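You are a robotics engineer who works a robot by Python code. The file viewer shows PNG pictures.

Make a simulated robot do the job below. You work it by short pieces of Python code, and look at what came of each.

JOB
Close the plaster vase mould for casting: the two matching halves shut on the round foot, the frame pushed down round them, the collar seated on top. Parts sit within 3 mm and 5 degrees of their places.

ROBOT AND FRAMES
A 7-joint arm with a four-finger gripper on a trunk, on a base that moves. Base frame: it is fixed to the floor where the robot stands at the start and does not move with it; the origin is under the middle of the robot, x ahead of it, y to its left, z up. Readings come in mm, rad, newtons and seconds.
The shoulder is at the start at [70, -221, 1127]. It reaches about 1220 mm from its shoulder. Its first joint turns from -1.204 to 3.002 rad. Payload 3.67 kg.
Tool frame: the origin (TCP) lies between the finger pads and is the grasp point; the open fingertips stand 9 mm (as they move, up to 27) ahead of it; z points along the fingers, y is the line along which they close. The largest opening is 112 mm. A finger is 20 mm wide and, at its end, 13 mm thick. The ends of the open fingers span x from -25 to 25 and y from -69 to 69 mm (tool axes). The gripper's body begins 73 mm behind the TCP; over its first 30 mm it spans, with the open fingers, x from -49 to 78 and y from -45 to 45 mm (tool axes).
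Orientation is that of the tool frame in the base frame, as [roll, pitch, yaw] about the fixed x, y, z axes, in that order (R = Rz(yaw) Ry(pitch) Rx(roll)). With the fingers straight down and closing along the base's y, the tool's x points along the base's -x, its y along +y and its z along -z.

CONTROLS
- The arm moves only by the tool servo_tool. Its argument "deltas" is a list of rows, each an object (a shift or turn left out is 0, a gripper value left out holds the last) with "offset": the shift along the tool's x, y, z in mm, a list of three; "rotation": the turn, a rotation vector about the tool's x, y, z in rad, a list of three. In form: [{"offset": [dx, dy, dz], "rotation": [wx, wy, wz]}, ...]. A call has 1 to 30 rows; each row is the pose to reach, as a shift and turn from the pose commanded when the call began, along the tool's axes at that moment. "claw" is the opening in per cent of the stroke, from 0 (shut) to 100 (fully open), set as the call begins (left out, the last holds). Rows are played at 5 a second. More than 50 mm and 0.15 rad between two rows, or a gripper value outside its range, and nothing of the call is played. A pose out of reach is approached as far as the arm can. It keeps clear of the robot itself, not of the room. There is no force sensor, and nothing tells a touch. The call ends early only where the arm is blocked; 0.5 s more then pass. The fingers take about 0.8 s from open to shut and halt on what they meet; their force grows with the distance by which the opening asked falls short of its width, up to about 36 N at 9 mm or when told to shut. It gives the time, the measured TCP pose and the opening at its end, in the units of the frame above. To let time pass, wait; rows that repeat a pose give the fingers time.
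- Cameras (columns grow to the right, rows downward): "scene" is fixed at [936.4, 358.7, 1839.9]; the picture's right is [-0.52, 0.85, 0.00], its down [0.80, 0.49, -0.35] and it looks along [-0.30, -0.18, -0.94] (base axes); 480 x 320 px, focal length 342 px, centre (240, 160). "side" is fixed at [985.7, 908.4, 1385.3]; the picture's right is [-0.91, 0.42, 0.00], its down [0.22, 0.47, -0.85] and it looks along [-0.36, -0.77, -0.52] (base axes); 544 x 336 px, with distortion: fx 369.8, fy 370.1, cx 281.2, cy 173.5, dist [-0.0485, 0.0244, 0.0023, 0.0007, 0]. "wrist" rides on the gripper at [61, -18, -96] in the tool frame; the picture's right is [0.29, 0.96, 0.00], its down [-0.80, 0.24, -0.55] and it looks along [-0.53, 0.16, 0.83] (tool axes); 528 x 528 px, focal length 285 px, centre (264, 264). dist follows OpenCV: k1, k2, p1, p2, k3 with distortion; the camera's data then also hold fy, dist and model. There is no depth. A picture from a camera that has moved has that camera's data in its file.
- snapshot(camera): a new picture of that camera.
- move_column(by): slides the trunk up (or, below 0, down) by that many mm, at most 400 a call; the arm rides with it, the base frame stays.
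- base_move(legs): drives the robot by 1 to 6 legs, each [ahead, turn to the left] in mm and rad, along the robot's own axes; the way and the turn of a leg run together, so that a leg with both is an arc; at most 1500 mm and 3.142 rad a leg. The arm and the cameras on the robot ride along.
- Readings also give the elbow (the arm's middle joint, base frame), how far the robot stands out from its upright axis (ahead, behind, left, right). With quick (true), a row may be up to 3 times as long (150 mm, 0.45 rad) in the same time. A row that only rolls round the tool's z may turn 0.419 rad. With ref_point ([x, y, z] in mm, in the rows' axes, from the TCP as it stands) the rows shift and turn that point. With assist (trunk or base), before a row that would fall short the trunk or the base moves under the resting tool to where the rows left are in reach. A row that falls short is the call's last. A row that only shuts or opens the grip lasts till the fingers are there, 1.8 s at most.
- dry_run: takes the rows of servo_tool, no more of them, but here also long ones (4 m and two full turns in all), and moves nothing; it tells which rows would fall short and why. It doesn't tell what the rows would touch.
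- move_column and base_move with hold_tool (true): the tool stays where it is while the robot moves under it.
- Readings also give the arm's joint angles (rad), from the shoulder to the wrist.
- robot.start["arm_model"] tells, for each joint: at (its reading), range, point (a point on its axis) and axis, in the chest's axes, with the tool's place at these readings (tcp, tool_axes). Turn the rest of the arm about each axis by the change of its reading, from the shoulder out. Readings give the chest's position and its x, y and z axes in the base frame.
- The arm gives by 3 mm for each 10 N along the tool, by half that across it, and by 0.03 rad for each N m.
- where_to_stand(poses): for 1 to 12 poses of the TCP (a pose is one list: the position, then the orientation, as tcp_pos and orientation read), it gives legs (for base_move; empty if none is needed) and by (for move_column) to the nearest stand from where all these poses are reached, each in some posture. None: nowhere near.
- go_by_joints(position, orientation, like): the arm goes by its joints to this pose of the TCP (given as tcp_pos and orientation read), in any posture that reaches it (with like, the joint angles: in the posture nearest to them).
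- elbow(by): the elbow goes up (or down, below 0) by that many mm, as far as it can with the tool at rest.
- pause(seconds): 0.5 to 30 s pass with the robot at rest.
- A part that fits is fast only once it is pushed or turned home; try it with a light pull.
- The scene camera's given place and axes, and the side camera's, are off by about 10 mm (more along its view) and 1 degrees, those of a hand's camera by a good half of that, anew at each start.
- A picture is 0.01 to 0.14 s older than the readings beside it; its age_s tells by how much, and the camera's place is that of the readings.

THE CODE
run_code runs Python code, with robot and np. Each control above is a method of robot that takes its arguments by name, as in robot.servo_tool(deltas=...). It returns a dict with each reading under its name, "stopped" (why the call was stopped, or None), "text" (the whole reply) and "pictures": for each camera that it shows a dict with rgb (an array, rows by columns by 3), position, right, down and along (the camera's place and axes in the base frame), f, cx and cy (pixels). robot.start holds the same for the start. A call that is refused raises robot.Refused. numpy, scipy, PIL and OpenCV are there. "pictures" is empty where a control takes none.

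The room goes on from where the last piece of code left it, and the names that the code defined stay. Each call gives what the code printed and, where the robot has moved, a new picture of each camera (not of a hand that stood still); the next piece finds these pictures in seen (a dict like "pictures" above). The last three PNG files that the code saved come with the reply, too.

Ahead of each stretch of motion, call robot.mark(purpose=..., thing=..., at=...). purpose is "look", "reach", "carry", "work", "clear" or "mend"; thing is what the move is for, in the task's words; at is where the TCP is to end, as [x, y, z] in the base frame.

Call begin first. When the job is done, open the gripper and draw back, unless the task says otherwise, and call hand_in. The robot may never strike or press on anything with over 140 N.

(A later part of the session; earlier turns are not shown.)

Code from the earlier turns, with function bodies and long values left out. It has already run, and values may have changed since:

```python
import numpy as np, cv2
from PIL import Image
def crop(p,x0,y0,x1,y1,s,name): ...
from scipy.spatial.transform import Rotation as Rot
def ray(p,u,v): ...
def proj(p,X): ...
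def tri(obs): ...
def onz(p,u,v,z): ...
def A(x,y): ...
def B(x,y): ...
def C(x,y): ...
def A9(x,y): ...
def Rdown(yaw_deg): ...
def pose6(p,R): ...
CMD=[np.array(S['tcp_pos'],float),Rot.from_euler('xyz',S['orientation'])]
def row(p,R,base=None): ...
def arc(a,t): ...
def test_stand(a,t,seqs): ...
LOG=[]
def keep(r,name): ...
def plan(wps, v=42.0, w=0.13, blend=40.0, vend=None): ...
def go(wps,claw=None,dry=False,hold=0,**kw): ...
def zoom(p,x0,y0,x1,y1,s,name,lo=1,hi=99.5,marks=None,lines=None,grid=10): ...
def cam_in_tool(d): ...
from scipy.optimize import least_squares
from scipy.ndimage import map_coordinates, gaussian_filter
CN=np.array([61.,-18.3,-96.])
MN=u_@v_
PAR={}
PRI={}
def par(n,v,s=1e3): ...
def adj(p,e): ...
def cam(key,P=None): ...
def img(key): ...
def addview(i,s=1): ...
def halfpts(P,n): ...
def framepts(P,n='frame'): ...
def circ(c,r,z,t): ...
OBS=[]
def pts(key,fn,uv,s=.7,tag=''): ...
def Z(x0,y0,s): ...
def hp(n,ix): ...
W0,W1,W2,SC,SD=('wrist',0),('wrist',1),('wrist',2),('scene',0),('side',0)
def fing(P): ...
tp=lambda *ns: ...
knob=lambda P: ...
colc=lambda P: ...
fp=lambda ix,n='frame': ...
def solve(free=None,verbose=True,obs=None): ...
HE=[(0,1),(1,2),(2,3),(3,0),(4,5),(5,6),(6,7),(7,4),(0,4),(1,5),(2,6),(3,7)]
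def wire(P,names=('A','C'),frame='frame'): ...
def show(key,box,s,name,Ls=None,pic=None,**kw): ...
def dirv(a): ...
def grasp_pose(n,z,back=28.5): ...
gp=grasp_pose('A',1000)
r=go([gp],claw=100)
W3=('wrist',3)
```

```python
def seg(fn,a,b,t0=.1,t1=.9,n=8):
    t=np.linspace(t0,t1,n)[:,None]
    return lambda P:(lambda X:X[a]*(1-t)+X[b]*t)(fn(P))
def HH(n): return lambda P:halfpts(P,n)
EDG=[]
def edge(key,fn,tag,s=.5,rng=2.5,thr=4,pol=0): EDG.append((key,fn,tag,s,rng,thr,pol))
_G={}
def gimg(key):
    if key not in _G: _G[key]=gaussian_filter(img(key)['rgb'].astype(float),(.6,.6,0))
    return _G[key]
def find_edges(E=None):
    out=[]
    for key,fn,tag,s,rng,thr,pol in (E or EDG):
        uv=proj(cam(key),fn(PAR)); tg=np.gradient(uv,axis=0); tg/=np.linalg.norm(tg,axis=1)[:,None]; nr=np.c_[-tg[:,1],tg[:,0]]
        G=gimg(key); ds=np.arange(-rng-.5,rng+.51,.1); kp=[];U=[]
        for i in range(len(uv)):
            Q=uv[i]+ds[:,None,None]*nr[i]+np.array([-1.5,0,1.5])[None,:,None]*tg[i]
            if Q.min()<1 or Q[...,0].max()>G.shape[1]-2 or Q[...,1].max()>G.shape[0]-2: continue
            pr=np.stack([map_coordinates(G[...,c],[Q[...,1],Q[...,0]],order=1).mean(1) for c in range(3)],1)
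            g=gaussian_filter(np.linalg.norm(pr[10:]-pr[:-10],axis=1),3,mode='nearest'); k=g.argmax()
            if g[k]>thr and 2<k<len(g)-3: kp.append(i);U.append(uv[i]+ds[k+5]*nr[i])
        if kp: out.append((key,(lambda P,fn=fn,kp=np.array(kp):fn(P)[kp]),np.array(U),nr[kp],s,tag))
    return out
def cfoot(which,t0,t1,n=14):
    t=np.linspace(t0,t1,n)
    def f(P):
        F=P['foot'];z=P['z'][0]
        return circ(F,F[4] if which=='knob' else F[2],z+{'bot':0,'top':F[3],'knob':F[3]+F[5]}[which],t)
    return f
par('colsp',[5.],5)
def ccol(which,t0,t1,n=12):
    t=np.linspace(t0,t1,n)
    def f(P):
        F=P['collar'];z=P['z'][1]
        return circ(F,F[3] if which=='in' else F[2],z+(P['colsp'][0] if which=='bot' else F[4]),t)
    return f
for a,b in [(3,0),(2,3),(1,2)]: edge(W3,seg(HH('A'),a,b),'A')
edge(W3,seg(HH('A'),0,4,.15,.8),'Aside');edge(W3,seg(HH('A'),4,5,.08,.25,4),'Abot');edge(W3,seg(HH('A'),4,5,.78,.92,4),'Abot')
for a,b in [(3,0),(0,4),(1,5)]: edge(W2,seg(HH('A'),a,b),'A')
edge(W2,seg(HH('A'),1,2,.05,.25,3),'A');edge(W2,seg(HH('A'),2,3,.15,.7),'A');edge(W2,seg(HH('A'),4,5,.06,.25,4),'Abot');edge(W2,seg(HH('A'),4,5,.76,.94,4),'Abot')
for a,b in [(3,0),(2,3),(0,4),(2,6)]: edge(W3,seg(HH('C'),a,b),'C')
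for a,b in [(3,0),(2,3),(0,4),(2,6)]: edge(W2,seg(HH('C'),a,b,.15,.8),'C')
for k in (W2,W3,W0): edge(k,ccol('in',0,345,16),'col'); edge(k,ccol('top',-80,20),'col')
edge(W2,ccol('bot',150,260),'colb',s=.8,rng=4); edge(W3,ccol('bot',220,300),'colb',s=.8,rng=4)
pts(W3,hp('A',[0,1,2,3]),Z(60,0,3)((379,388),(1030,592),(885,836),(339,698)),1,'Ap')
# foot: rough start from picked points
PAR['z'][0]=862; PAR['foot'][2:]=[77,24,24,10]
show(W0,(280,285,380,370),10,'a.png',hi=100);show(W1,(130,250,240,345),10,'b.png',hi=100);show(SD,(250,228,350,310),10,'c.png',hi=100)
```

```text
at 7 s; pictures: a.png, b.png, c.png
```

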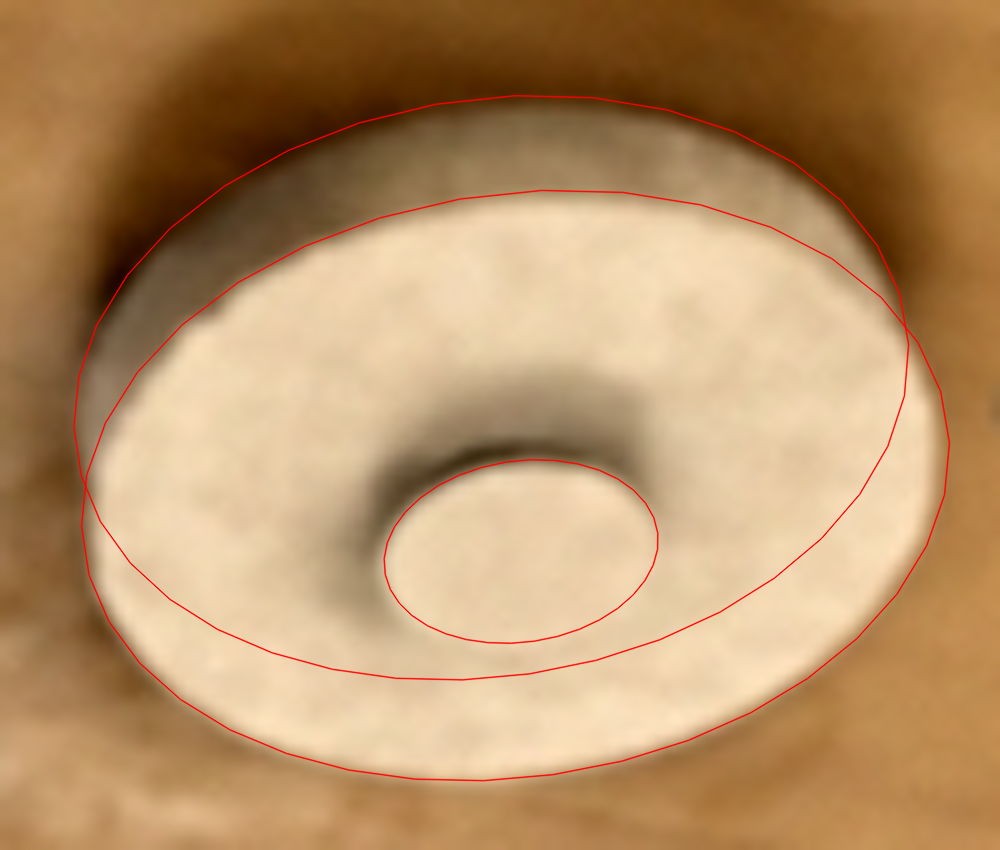

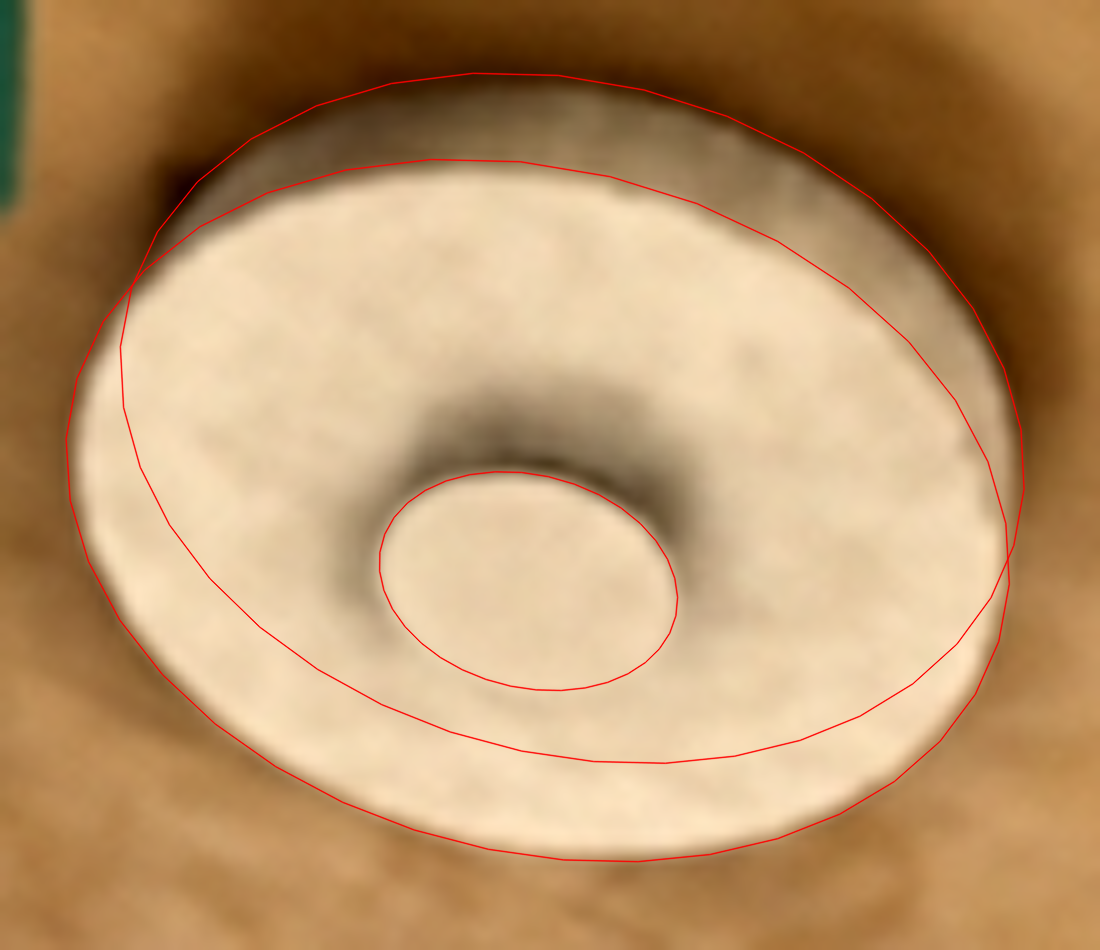

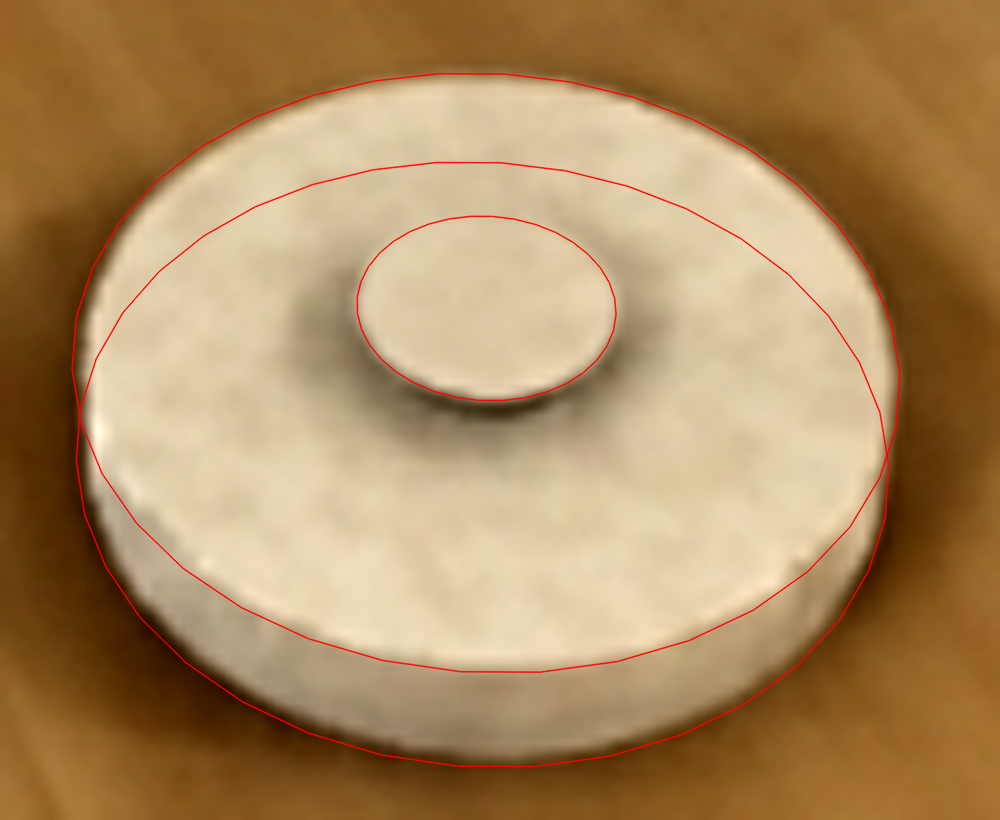

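```python
def az(key,c):
    v=cam(key)['position'][:2]-np.array(c[:2]); return np.degrees(np.arctan2(v[1],v[0]))
for k in (W0,W1,SD):
    a=az(k,PAR['foot'])
    edge(k,cfoot('top',a+95,a+265),'ftop');edge(k,cfoot('top',a-45,a+45,8),'ftop');edge(k,cfoot('bot',a-60,a+60,10),'fbot');edge(k,cfoot('knob',a-90,a+90,10),'fknob',rng=1.5)
a=az(SC,PAR['foot']);edge(SC,cfoot('top',a+95,a+265),'ftop');edge(SC,cfoot('knob',0,340,12),'fknob',rng=1.2,thr=2)
FF=lambda n='frame':(lambda P:framepts(P,n))
edge(W3,seg(FF(),5,6,.4,.9),'frame');edge(W3,seg(FF(),1,2,.4,.85),'frame');edge(W3,seg(FF(),9,10,.35,.9),'frameb',s=1)
edge(W2,seg(FF(),4,5,.05,.3,4),'frame');edge(W2,seg(FF(),4,5,.75,.95,4),'frame');edge(W2,seg(FF(),5,6,.1,.7),'frame');edge(W2,seg(FF(),1,2,.2,.9),'frame');edge(W2,seg(FF(),0,3,.05,.35,4),'frame');edge(W2,seg(FF(),4,7,.05,.3,4),'frame')
for it in range(2): solve(obs=OBS+find_edges(),verbose=it==1)
print(cam('tool'))
show(W3,(170,95,410,290),5,'a.png');zoom(img(W3),170,95,410,290,5,'b.png')
```

```text
mount [-5.86, -1.05, 10.97, -0.31, -0.72, 0.15] +- [0.3, 0.8, 1.4, 0.1, 0.1, 0.1]
scene [1.05, 1.54, 5.53, -1.26, -0.36, -0.7] +- [5.2, 5.7, 2.7, 0.3, 0.3, 0.2]
side [-1.76, -3.81, 5.95, 0.08, -0.41, -0.28] +- [3.7, 4.2, 3.2, 0.3, 0.2, 0.2]
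n0 [0.56, -0.09, -0.11, 0.0, 0.09, 0.01] +- [1.0, 0.9, 0.9, 0.1, 0.1, 0.1]
n1 [-0.0, -0.1, -0.13, -0.01, 0.0, 0.01] +- [0.6, 0.5, 0.6, 0.1, 0.1, 0.1]
n2 [0.16, 0.31, 0.13, -0.0, 0.01, 0.01] +- [0.4, 0.4, 0.5, 0.1, 0.1, 0.1]
fing [8.2, 56.16, 24.75, 5.17] +- [1.4, 0.4, 0.3, 0.2]
z [862.56, 867.16] +- [2.0, 1.8]
half [95.47, 47.35, 95.21, 47.4, 98.79] +- [0.4, 0.2, 0.5, 0.7, 0.5]
A [746.95, 49.0, 8.68] +- [0.7, 0.5, 0.2]
C [872.81, 117.55, 61.9] +- [1.0, 0.8, 0.3]
foot [746.21, 458.29, 74.94, 23.02, 23.5, 10.13] +- [1.2, 1.1, 0.3, 0.4, 0.2, 0.4]
collar [726.56, 154.96, 29.0, 19.4, 33.19] +- [0.7, 0.7, 0.1, 0.1, 0.5]
frame [739.74, -93.96, -4.01, 119.97, 121.85, 99.86, 98.49, 26.78] +- [1.0, 0.8, 0.2, 2.4, 0.6, 1.1, 0.5, 0.7]
t1 [672.81, 208.13, 879.54] +- [1.3, 1.5, 2.5]
t2 [987.52, 191.81, 882.08] +- [2.2, 2.1, 3.0]
t3 [969.64, -207.48, 880.08] +- [2.7, 6.0, 6.7]
t4 [653.24, -193.96, 875.44] +- [3.7, 6.4, 7.2]
n3 [-0.24, -0.21, 0.03, 0.01, -0.05, -0.01] +- [0.5, 0.5, 0.5, 0.1, 0.1, 0.1]
colsp [6.14] +- [0.7]
tool fing 0.22; ('wrist', 2) A 0.34; ('wrist', 2) C 0.40; ('scene', 0) A 0.45; ('scene', 0) C 0.54; ('side', 0) C 1.29; ('side', 0) A 0.51; ('scene', 0) tray 0.19; ('side', 0) tray 0.90; ('wrist', 0) tray 1.43; ('wrist', 2) tray 0.72; ('scene', 0) knob 0.09; ('side', 0) knob 0.12; ('wrist', 0) knob 0.14; ('wrist', 1) knob 0.09; ('scene', 0) col 0.08; ('side', 0) col 0.19; ('wrist', 0) col 0.41; ('wrist', 2) col 0.23; ('wrist', 2) frame 0.73; ('scene', 0) frame 0.31; ('wrist', 3) Ap 0.70; ('wrist', 3) A 0.14; ('wrist', 3) Aside 0.43; ('wrist', 3) Abot 0.39; ('wrist', 2) Abot 0.12; ('wrist', 3) C 0.22; ('wrist', 3) col 0.25; ('wrist', 2) colb 0.19; ('wrist', 3) colb 0.25; ('wrist', 0) ftop 0.15; ('wrist', 0) fbot 0.20; ('wrist', 0) fknob 0.12; ('wrist', 1) ftop 0.16; ('wrist',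 1) fbot 0.26; ('wrist', 1) fknob 0.10; ('side', 0) ftop 0.23; ('side', 0) fbot 0.13; ('side', 0) fknob 0.11; ('scene', 0) ftop 0.12; ('scene', 0) fknob 0.10; ('wrist', 3) frame 0.13; ('wrist', 3) frameb 0.34
{'position': array([ 54.33 , -22.405, -86.279]), 'right': array([0.28 , 0.96 , 0.008]), 'down': array([-0.795,  0.236, -0.559]), 'along': array([-0.538,  0.15 ,  0.829]), 'f': 284.8, 'cx': 264.0, 'cy': 264.0}
at 7 s; pictures: a.png, b.png
```

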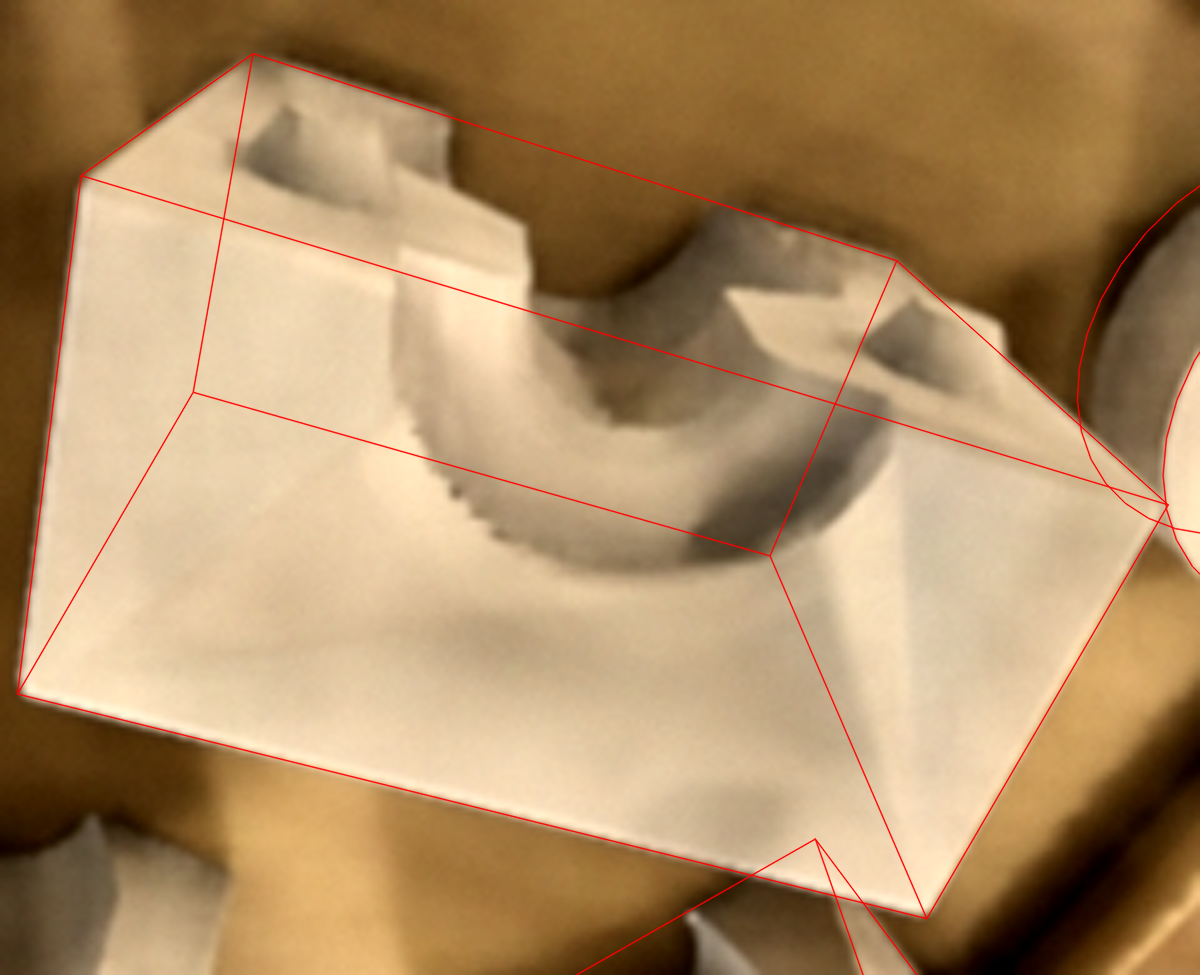

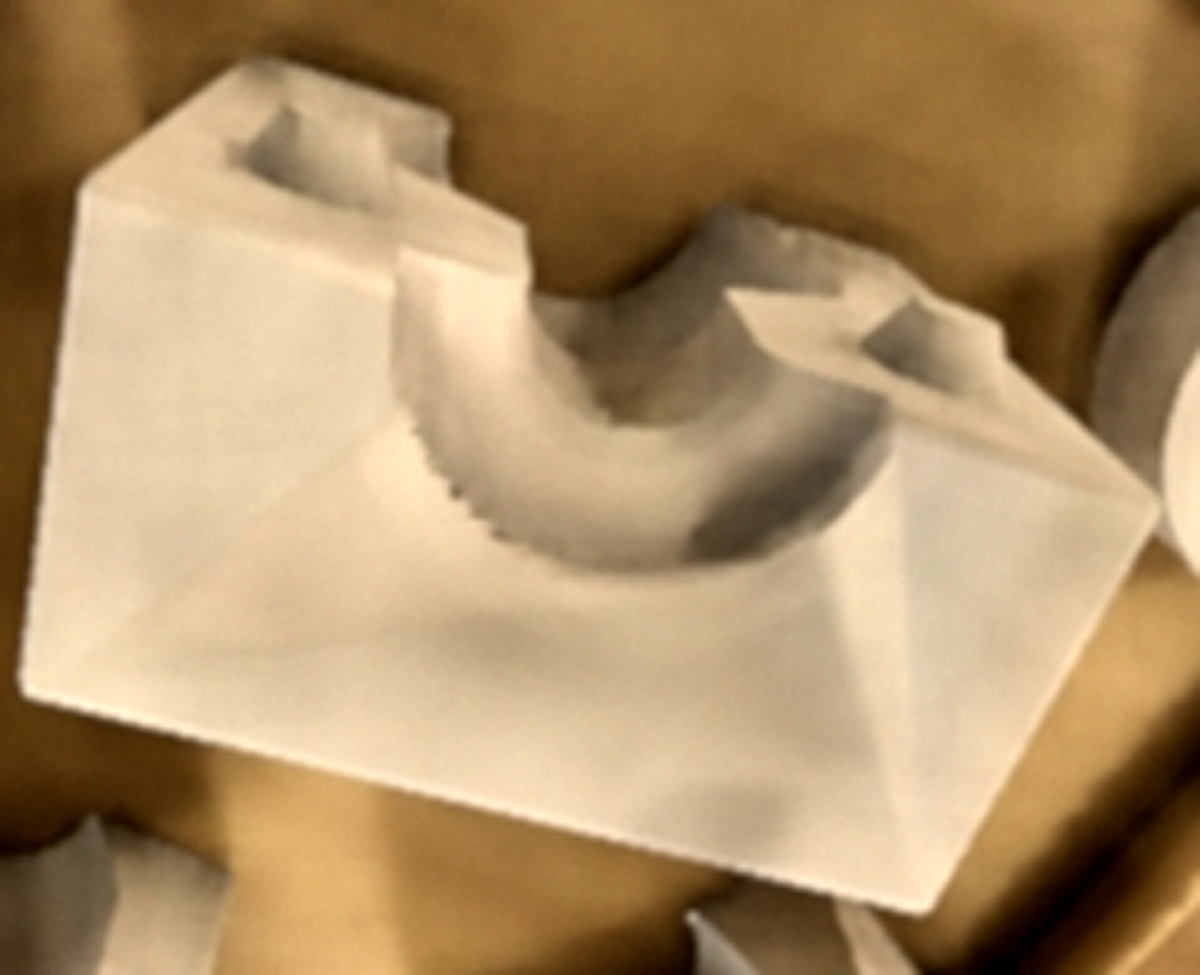

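```python
def toolpose(i):
    p=LOG[i]['pics']['wrist']; c=adj(p,PAR.get('n%d'%i,np.zeros(6)))
    M=np.array([c['right'],c['down'],c['along']]); R=Rot.from_matrix(M.T@MN)
    return c['position']-R.apply(CN),R
for i in range(4):
    p,R=toolpose(i); print(p,LOG[i]['p'],np.degrees((R*LOG[i]['R'].inv()).as_rotvec()),R.apply([0,0,1]))
def onplane(key,uv,P0_,n):
    o,d=ray(cam(key),*uv); return o+d*((P0_-o)@n)/(d@n)
def toA(key,uvs,n='A',xoff=0):
    x,y,a=PAR[n][:3]; o=np.array([x,y,PAR['z'][1]]); Ri=Rot.from_euler('z',-a,degrees=True)
    return [Ri.apply(onplane(key,uv,o+xoff*dirv(a),dirv(a))-o).round(1).tolist()[1:] for uv in uvs]
print('A',toA(W2,Z(170,235,8)((470,105),(745,172),(360,215),(870,300),(378,312),(820,395),(495,420),(678,458),(470,565),(675,600),(385,555),(345,605),(775,640),(775,690),(295,425),(840,545))))
print('C',toA(W3,Z(60,0,3)((745,832),(790,880),(790,925),(745,1000),(820,997),(615,1095),(632,905),(615,965),(622,1010),(676,1030)),'C'))
print(CMD[0],np.degrees((toolpose(3)[1]*CMD[1].inv()).as_rotvec()))
```

```text
[ 455.712  259.    1152.125] [ 455.7  259.  1151.3] [ 0.08   0.048 -0.007] [ 0.001  0.001 -1.   ]
[ 453.287  419.135 1151.766] [ 454.   419.2 1151.8] [ 0.011 -0.084  0.011] [ 0.001 -0.001 -1.   ]
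[ 639.097   29.677 1049.082] [ 638.    31.3 1050.1] [0.026 0.061 0.03 ] [-0.003  0.007 -1.   ]
[ 774.527   52.792 1000.866] [ 775.4   52.8 1000.9] [-0.272 -0.08  -0.123] [-0.001  0.002 -1.   ]
A [[-20.2, -0.1], [18.8, 0.4], [-30.8, 31.5], [35.9, 24.5], [-25.9, 50.2], [28.5, 47.3], [-10.4, 65.3], [11.1, 65.1], [-10.7, 89.7], [11.5, 88.6], [-19.5, 90.8], [-22.4, 99.1], [22.5, 91.6], [22.5, 98.9], [-31.8, 73.5], [30.3, 74.2]]
C [[20.7, 1.0], [31.2, 32.4], [28.1, 48.9], [11.3, 66.3], [31.2, 76.2], [-30.8, 76.5], [-24.1, 5.4], [-31.0, 28.8], [-28.4, 48.5], [-10.3, 65.1]]
[ 775.176   53.411 1000.   ] [0.093 0.033 0.019]
at 7 s; pictures: none, as the robot has not moved
```

```python
gp=grasp_pose('A',934)
r=go([gp],v=32)
r=go([gp],claw=60,hold=1)
d=keep(r,'gripA'); addview(4); W4=('wrist',4)
show(W4,(0,0,528,528),2,'a.png')
```

```text
t 8.6 tcp [774.6, 52.9, 932.3] err [-0.522 -0.404 -1.7  ] rot err deg [0.36, 0.11, -0.05] w 111.9 j [1.873, 0.918, 1.267, 2.098, 1.7, 1.424, -1.799] elbow [703.1, -417.8, 1218.6]
t 9.6 tcp [774.5, 52.9, 932.8] err [-0.622 -0.404 -1.2  ] rot err deg [0.25, 0.1, -0.05] w 96.1 j [1.873, 0.918, 1.267, 2.098, 1.7, 1.424, -1.799] elbow [698.9, -418.9, 1222.6]
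at 10 s; pictures: scene, wrist, side, a.png
```

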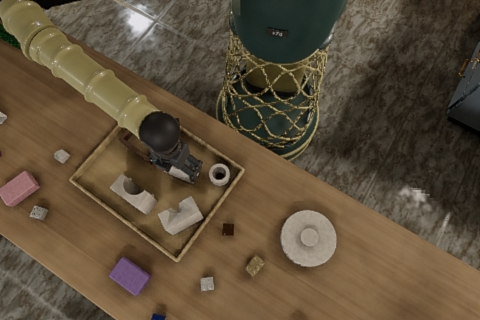

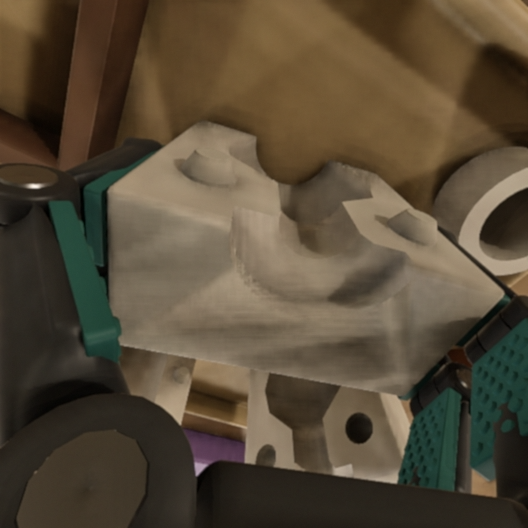

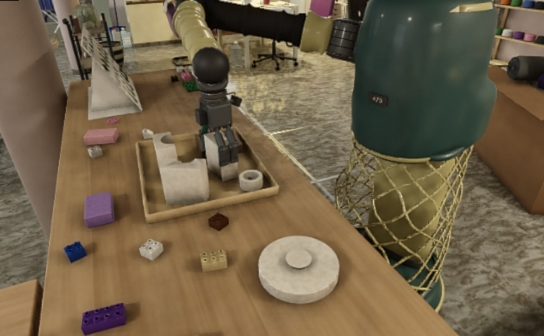

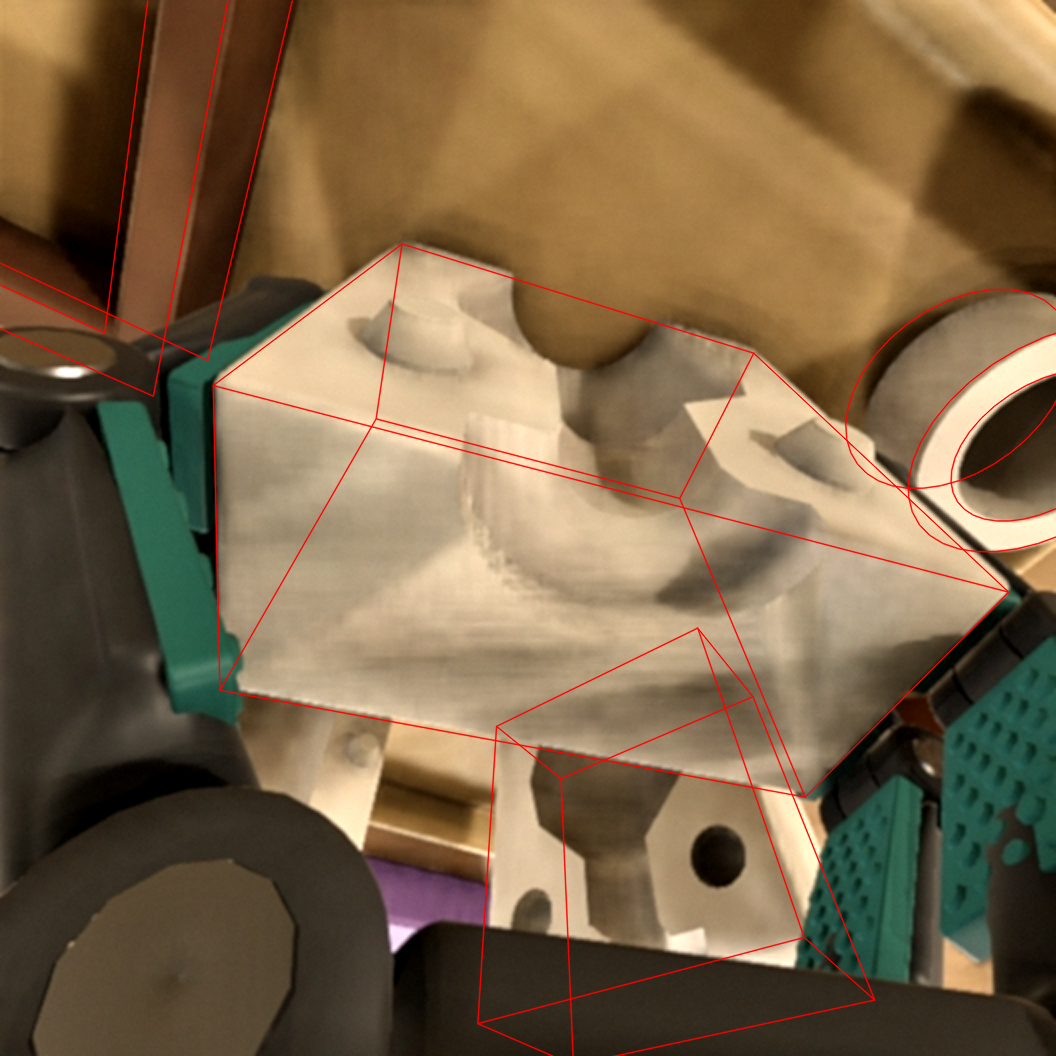

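```python
YA=-118.;YC=62.
F=np.r_[PAR['foot'][:2],0]
pre=F+(28.5+22)*dirv(YA)+[0,0,970]
wp=[((775,53,1005),Rdown(8.7)),((738,230,1025),Rdown(-55)),(pre+[0,0,35],Rdown(YA)),(pre,Rdown(YA))]
go(wp,dry=True)
robot.mark(purpose='carry',thing='mould half with keys',at=[float(x) for x in F+28.5*dirv(YA)+[0,0,952]])
r=go(wp); d=keep(r,'preplaceA'); addview(5); W5=('wrist',5)
show(W5,(0,0,528,528),2,'a.png',Ls=wire(PAR,names=(),frame=None))
```

```text
21 rows every row is in reach
t 14.8 tcp [722.1, 413.2, 971.8] err [-0.405 -0.496  1.8  ] rot err deg [0.06, -0.01, -0.18] w 96.1 j [1.983, 0.168, 1.185, 1.611, 1.983, 1.267, 0.571] elbow [724.7, -50.7, 1322.4]
at 15 s; pictures: scene, wrist, side, a.png
```

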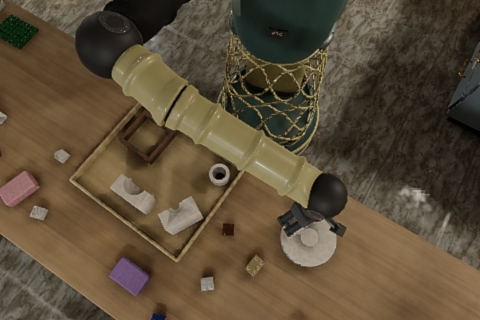

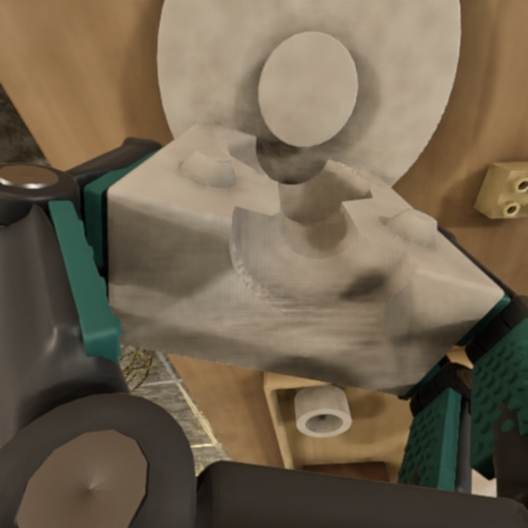

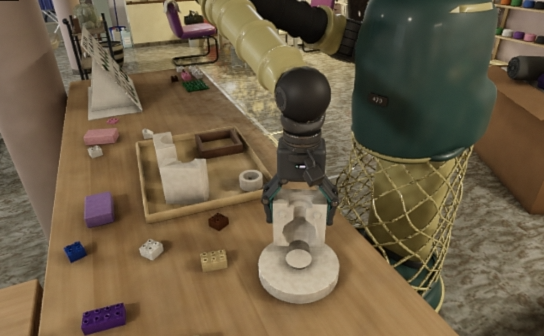

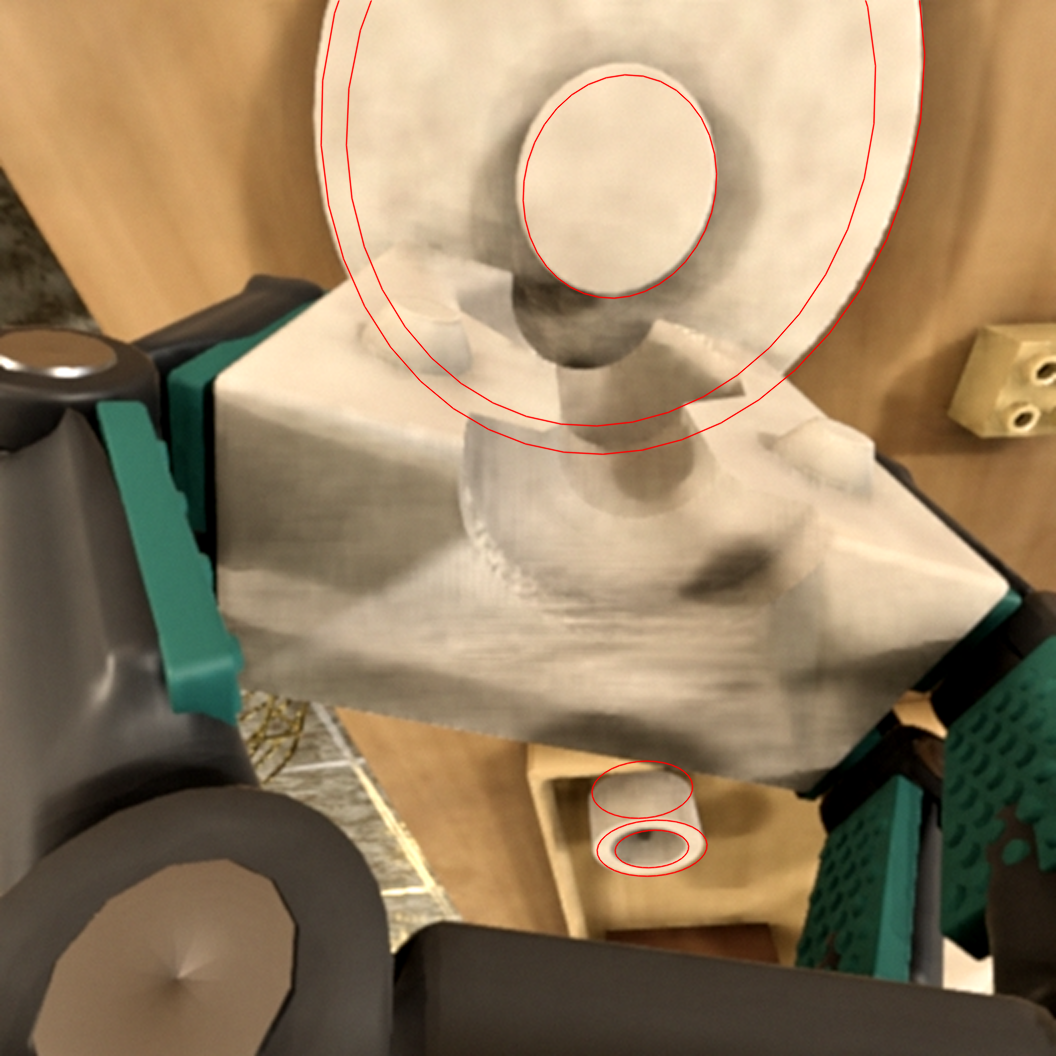

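```python
E0=len(EDG)
edge(W5,cfoot('knob',0,345,24),'fknob',rng=7,s=.35)
edge(W5,cfoot('top',YA-125,YA-65,10),'ftop',rng=5);edge(W5,cfoot('top',YA+55,YA+115,10),'ftop',rng=5)
edge(W5,ccol('top',160,380,12),'col',rng=2)
edge(W4,seg(HH('A'),3,0,.1,.7),'A',rng=3);edge(W4,seg(HH('A'),1,2),'A',rng=3);edge(W4,seg(HH('A'),2,3,.2,.9),'A',rng=3,thr=3);edge(W4,seg(HH('A'),0,4,.1,.9),'Aside');edge(W4,seg(HH('A'),4,5,.06,.25,4),'Abot');edge(W4,seg(HH('A'),4,5,.78,.92,4),'Abot')
for it in range(2): solve(obs=OBS+find_edges(),verbose=it==1)
print(cam('tool')); print(toolpose(5)[0],toolpose(4)[0])
show(W5,(140,0,480,240),3,'a.png',Ls=wire(PAR,names=(),frame=None))
```

```text
mount [-6.08, -1.11, 11.15, -0.36, -0.6, 0.12] +- [0.2, 0.8, 1.3, 0.1, 0.1, 0.1]
scene [1.8, 1.43, 4.31, -1.27, -0.37, -0.71] +- [5.1, 5.6, 2.4, 0.3, 0.3, 0.1]
side [-1.15, -3.17, 4.39, 0.08, -0.41, -0.27] +- [3.0, 3.7, 2.4, 0.2, 0.2, 0.2]
n0 [0.68, -0.33, -0.45, 0.05, 0.07, 0.02] +- [0.9, 0.8, 0.8, 0.1, 0.1, 0.1]
n1 [0.15, -0.21, -0.19, 0.01, 0.01, 0.01] +- [0.5, 0.5, 0.6, 0.1, 0.1, 0.1]
n2 [0.22, 0.04, -0.2, 0.02, 0.01, 0.01] +- [0.4, 0.4, 0.5, 0.1, 0.1, 0.1]
fing [8.11, 56.05, 24.7, 5.16] +- [1.4, 0.3, 0.2, 0.2]
z [862.03, 866.66] +- [1.6, 1.6]
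half [95.6, 47.49, 95.26, 47.71, 99.04] +- [0.3, 0.2, 0.4, 0.7, 0.5]
A [746.75, 49.32, 8.72] +- [0.4, 0.4, 0.1]
C [872.77, 118.18, 61.91] +- [0.6, 0.5, 0.3]
foot [746.09, 459.4, 75.02, 23.01, 23.93, 10.85] +- [0.5, 0.5, 0.2, 0.4, 0.1, 0.3]
collar [726.18, 155.55, 29.14, 19.44, 33.38] +- [0.4, 0.4, 0.1, 0.1, 0.5]
frame [739.65, -93.68, -3.93, 120.15, 121.85, 99.93, 98.49, 26.96] +- [0.8, 0.7, 0.2, 2.4, 0.5, 1.1, 0.4, 0.6]
t1 [672.41, 208.8, 879.18] +- [1.2, 1.4, 2.4]
t2 [987.72, 192.58, 881.53] +- [1.9, 2.0, 2.9]
t3 [969.85, -207.4, 879.66] +- [2.5, 6.0, 6.6]
t4 [652.96, -193.89, 874.95] +- [3.6, 6.4, 7.2]
n3 [0.04, -0.28, -0.1, 0.04, -0.05, -0.0] +- [0.4, 0.4, 0.3, 0.1, 0.1, 0.1]
colsp [6.46] +- [0.6]
n4 [0.06, 0.46, 0.37, -0.07, -0.02, -0.03] +- [0.4, 0.4, 0.4, 0.1, 0.1, 0.1]
n5 [0.51, 0.18, 0.32, -0.03, 0.08, 0.01] +- [0.5, 0.5, 0.4, 0.1, 0.1, 0.1]
tool fing 0.24; ('wrist', 2) A 0.35; ('wrist', 2) C 0.39; ('scene', 0) A 0.45; ('scene', 0) C 0.54; ('side', 0) C 1.31; ('side', 0) A 0.52; ('scene', 0) tray 0.21; ('side', 0) tray 0.88; ('wrist', 0) tray 1.39; ('wrist', 2) tray 0.68; ('scene', 0) knob 0.07; ('side', 0) knob 0.29; ('wrist', 0) knob 0.09; ('wrist', 1) knob 0.19; ('scene', 0) col 0.04; ('side', 0) col 0.19; ('wrist', 0) col 0.41; ('wrist', 2) col 0.22; ('wrist', 2) frame 0.72; ('scene', 0) frame 0.31; ('wrist', 3) Ap 0.70; ('wrist', 3) A 0.14; ('wrist', 3) Aside 0.47; ('wrist', 3) Abot 0.34; ('wrist', 2) Abot 0.16; ('wrist', 3) C 0.22; ('wrist', 3) col 0.25; ('wrist', 2) colb 0.21; ('wrist', 3) colb 0.27; ('wrist', 0) ftop 0.14; ('wrist', 0) fbot 0.19; ('wrist', 0) fknob 0.15; ('wrist', 1) ftop 0.16; ('wrist', 1) fbot 0.25; ('wrist', 1) fknob 0.15; ('side', 0) ftop 0.22; ('side', 0) fbot 0.12; ('side', 0) fknob 0.12; ('scene', 0) ftop 0.15; ('scene', 0) fknob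 0.24; ('wrist', 3) frame 0.13; ('wrist', 3) frameb 0.36; ('wrist', 5) fknob 0.19; ('wrist', 5) ftop 1.00; ('wrist', 5) col 0.42; ('wrist', 4) A 0.85; ('wrist', 4) Aside 0.16; ('wrist', 4) Abot 0.19
{'position': array([ 54.217, -22.595, -86.094]), 'right': array([0.281, 0.96 , 0.007]), 'down': array([-0.794,  0.237, -0.559]), 'along': array([-0.538,  0.152,  0.829]), 'f': 284.8, 'cx': 264.0, 'cy': 264.0}
[722.81  413.88  970.777] [773.599  53.18  934.829]
at 15 s; pictures: a.png
```

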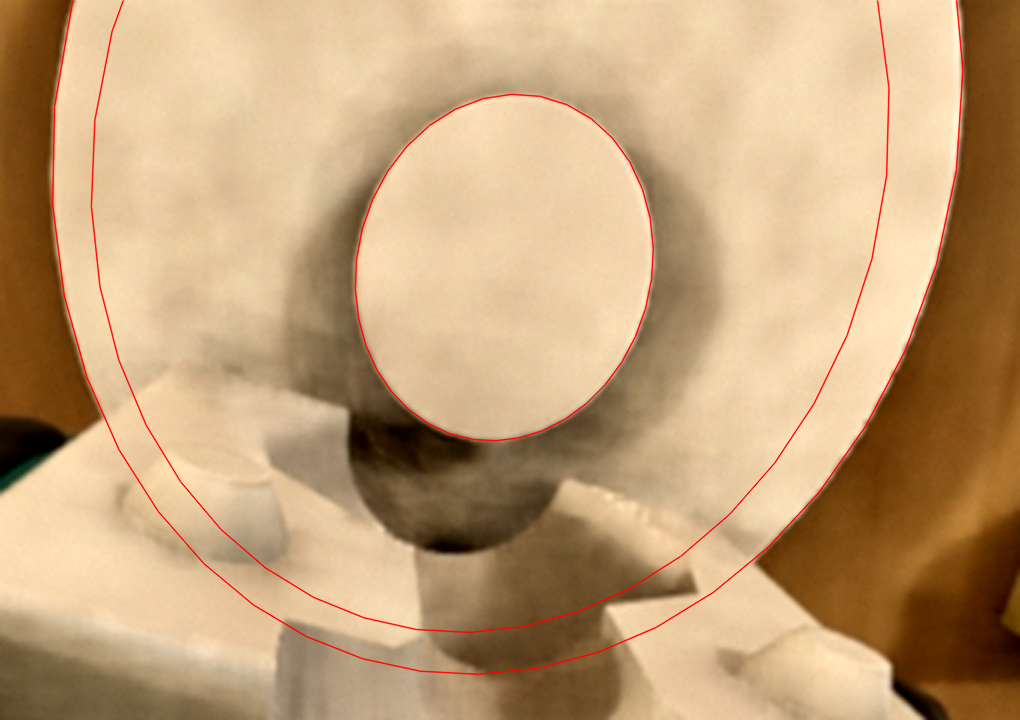

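```python
def inhand(n,i):
    p,R=toolpose(i); x,y,a=PAR[n][:3]
    return R.inv().apply(np.array([x,y,PAR['z'][1]])-p), R.inv()*Rot.from_euler('z',a,degrees=True)
oA,RA=inhand('A',4); print(oA,np.degrees((RA*Rdown(0)).as_rotvec()))
p5,R5=toolpose(5); oW=p5+R5.apply(oA); RW=R5*RA
Ftop=np.r_[PAR['foot'][:2],PAR['z'][0]+PAR['foot'][3]]
print(oW,RW.as_euler('xyz',degrees=True),Ftop,'delta',Ftop-oW,'local',Rot.from_euler('z',-YA,degrees=True).apply(Ftop-oW))
print('cmd target',CMD[0]+Ftop-oW)
a=img(W4)['rgb'];b=img(W5)['rgb']
Image.fromarray(cv2.resize(np.dstack([a[110:410,90:520,1],b[110:410,90:520,1],b[110:410,90:520,1]]),None,fx=2.7,fy=2.7,interpolation=cv2.INTER_CUBIC)).save('a.png')
zoom(LOG[5]['pics']['side'],250,170,350,310,7,'b.png')
```

```text
[27.152 -0.011 68.158] [ 0.165  0.026 -0.134]
[735.661 437.78  902.612] [  -0.098    0.012 -117.989] [746.088 459.396 885.046] delta [ 10.427  21.616 -17.566] local [-23.981  -0.942 -17.566]
cmd target [732.932 435.313 952.434]
at 15 s; pictures: a.png, b.png
```

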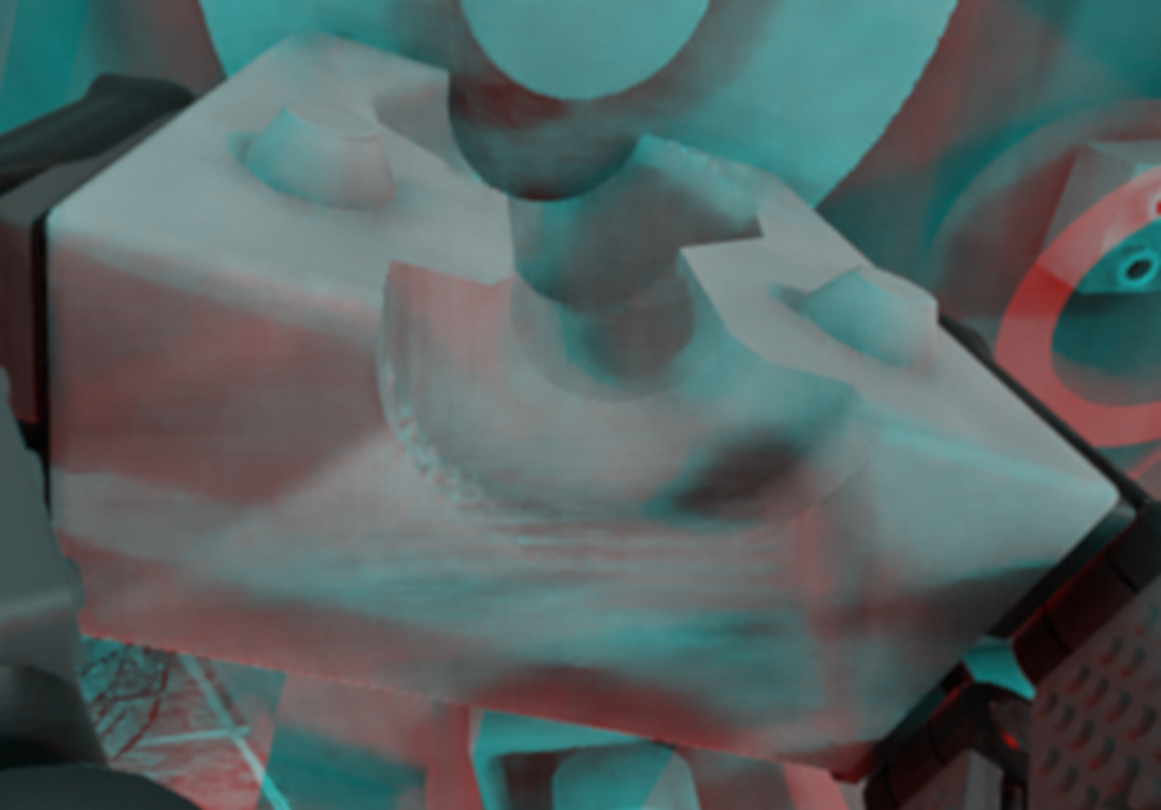

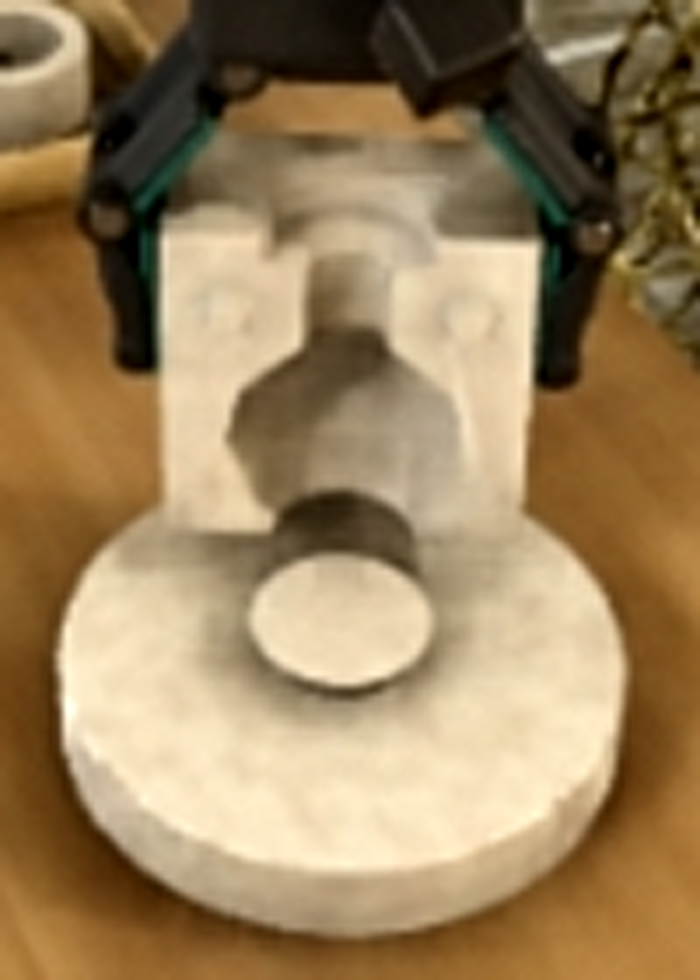

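```python
TA=CMD[0]+Ftop-oW; dA=dirv(YA); up=np.array([0,0,1.])
r=go([(TA+21*dA+0.7*up,Rdown(YA)),(TA+0.2*up,Rdown(YA))],v=8,blend=3)
d=keep(r,'seatA'); addview(6); W6=('wrist',6)
show(W6,(140,60,480,300),3,'a.png',Ls=wire(PAR,names=(),frame=None))
zoom(LOG[6]['pics']['side'],250,170,350,310,7,'b.png')
```

```text
t 16.5 tcp [730.9, 435.8, 953.1] err [-2.032  0.487  0.466] rot err deg [-0.1, -0.18, -0.12] w 96.1 j [1.953, 0.127, 1.176, 1.548, 1.974, 1.264, 0.553] elbow [725.8, -29.1, 1307.3]
at 17 s; pictures: scene, wrist, side, a.png, b.png
```

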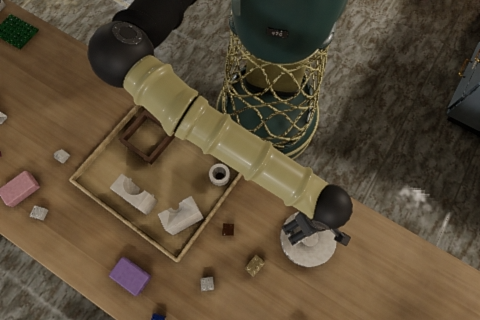

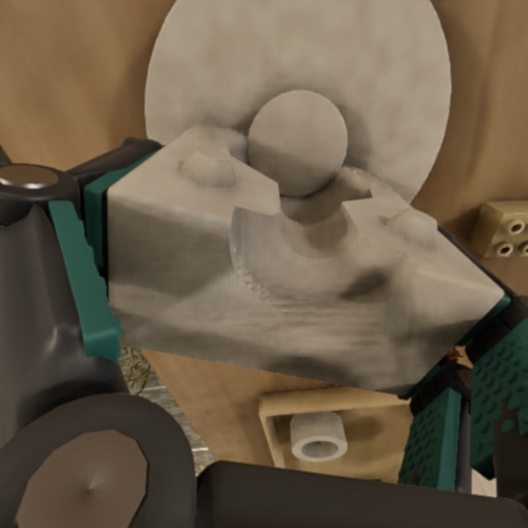

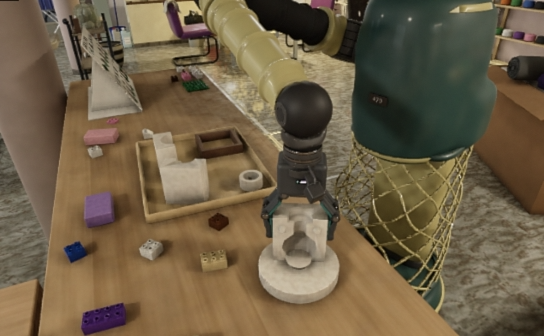

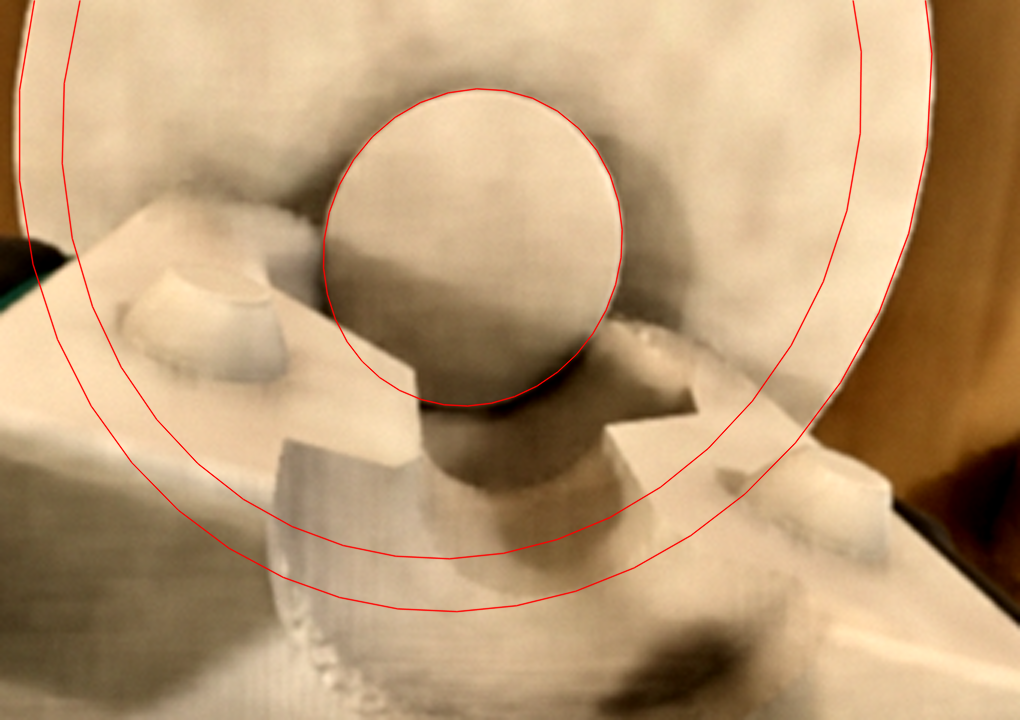

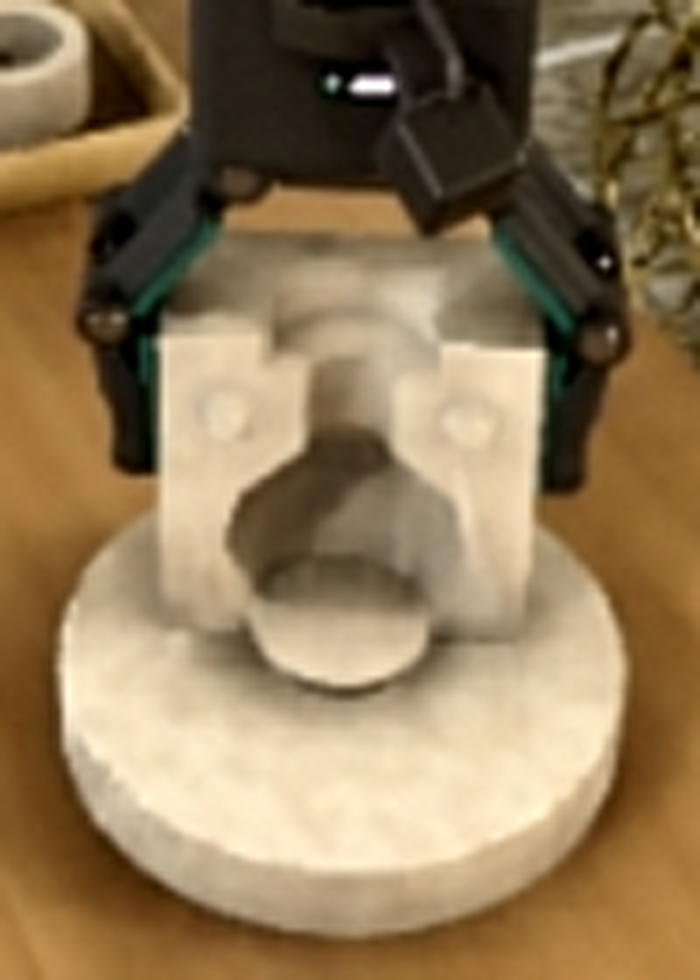

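```python
edge(W6,cfoot('knob',YA+80,YA+280,16),'fknob',rng=3,s=.35)
edge(W6,cfoot('top',YA-135,YA-65,10),'ftop',rng=4);edge(W6,cfoot('top',YA+55,YA+135,10),'ftop',rng=4)
edge(W6,ccol('top',160,380,12),'col',rng=2)
for it in range(2): solve(obs=OBS+find_edges(),verbose=False)
for k in ('foot','z','half','mount','n5','n6'): print(k,PAR[k])
oA,RA=inhand('A',4)
p6,R6=toolpose(6); oW=p6+R6.apply(oA); RW=R6*RA
Ftop=np.r_[PAR['foot'][:2],PAR['z'][0]+PAR['foot'][3]]
print(p6,CMD[0],oW,RW.as_euler('xyz',degrees=True),Ftop,'local',Rot.from_euler('z',-YA,degrees=True).apply(Ftop-oW))
PAR['A2']=np.r_[oW[:2],RW.as_euler('xyz',degrees=True)[2],oW[2]]
show(SD,(250,195,350,305),9,'a.png',Ls=wire(PAR,names=('A2',),frame=None),pic=LOG[6]['pics']['side'])
del PAR['A2']
```

```text
foot [745.961 459.399  74.997  23.001  23.946  10.931]
z [862.346 866.784]
half [95.613 47.557 95.206 47.786 98.976]
mount [-6.126 -1.121 11.163 -0.354 -0.578  0.1  ]
n5 [ 0.45   0.469  0.106 -0.001  0.056  0.02 ]
n6 [ 0.112 -0.475  0.505 -0.005  0.02  -0.037]
[732.012 433.626 954.918] [732.932 435.313 952.634] [745.01  457.553 886.863] [  -0.013    0.077 -118.053] [745.961 459.399 885.346] local [-2.077 -0.027 -1.516]
at 17 s; pictures: a.png
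```

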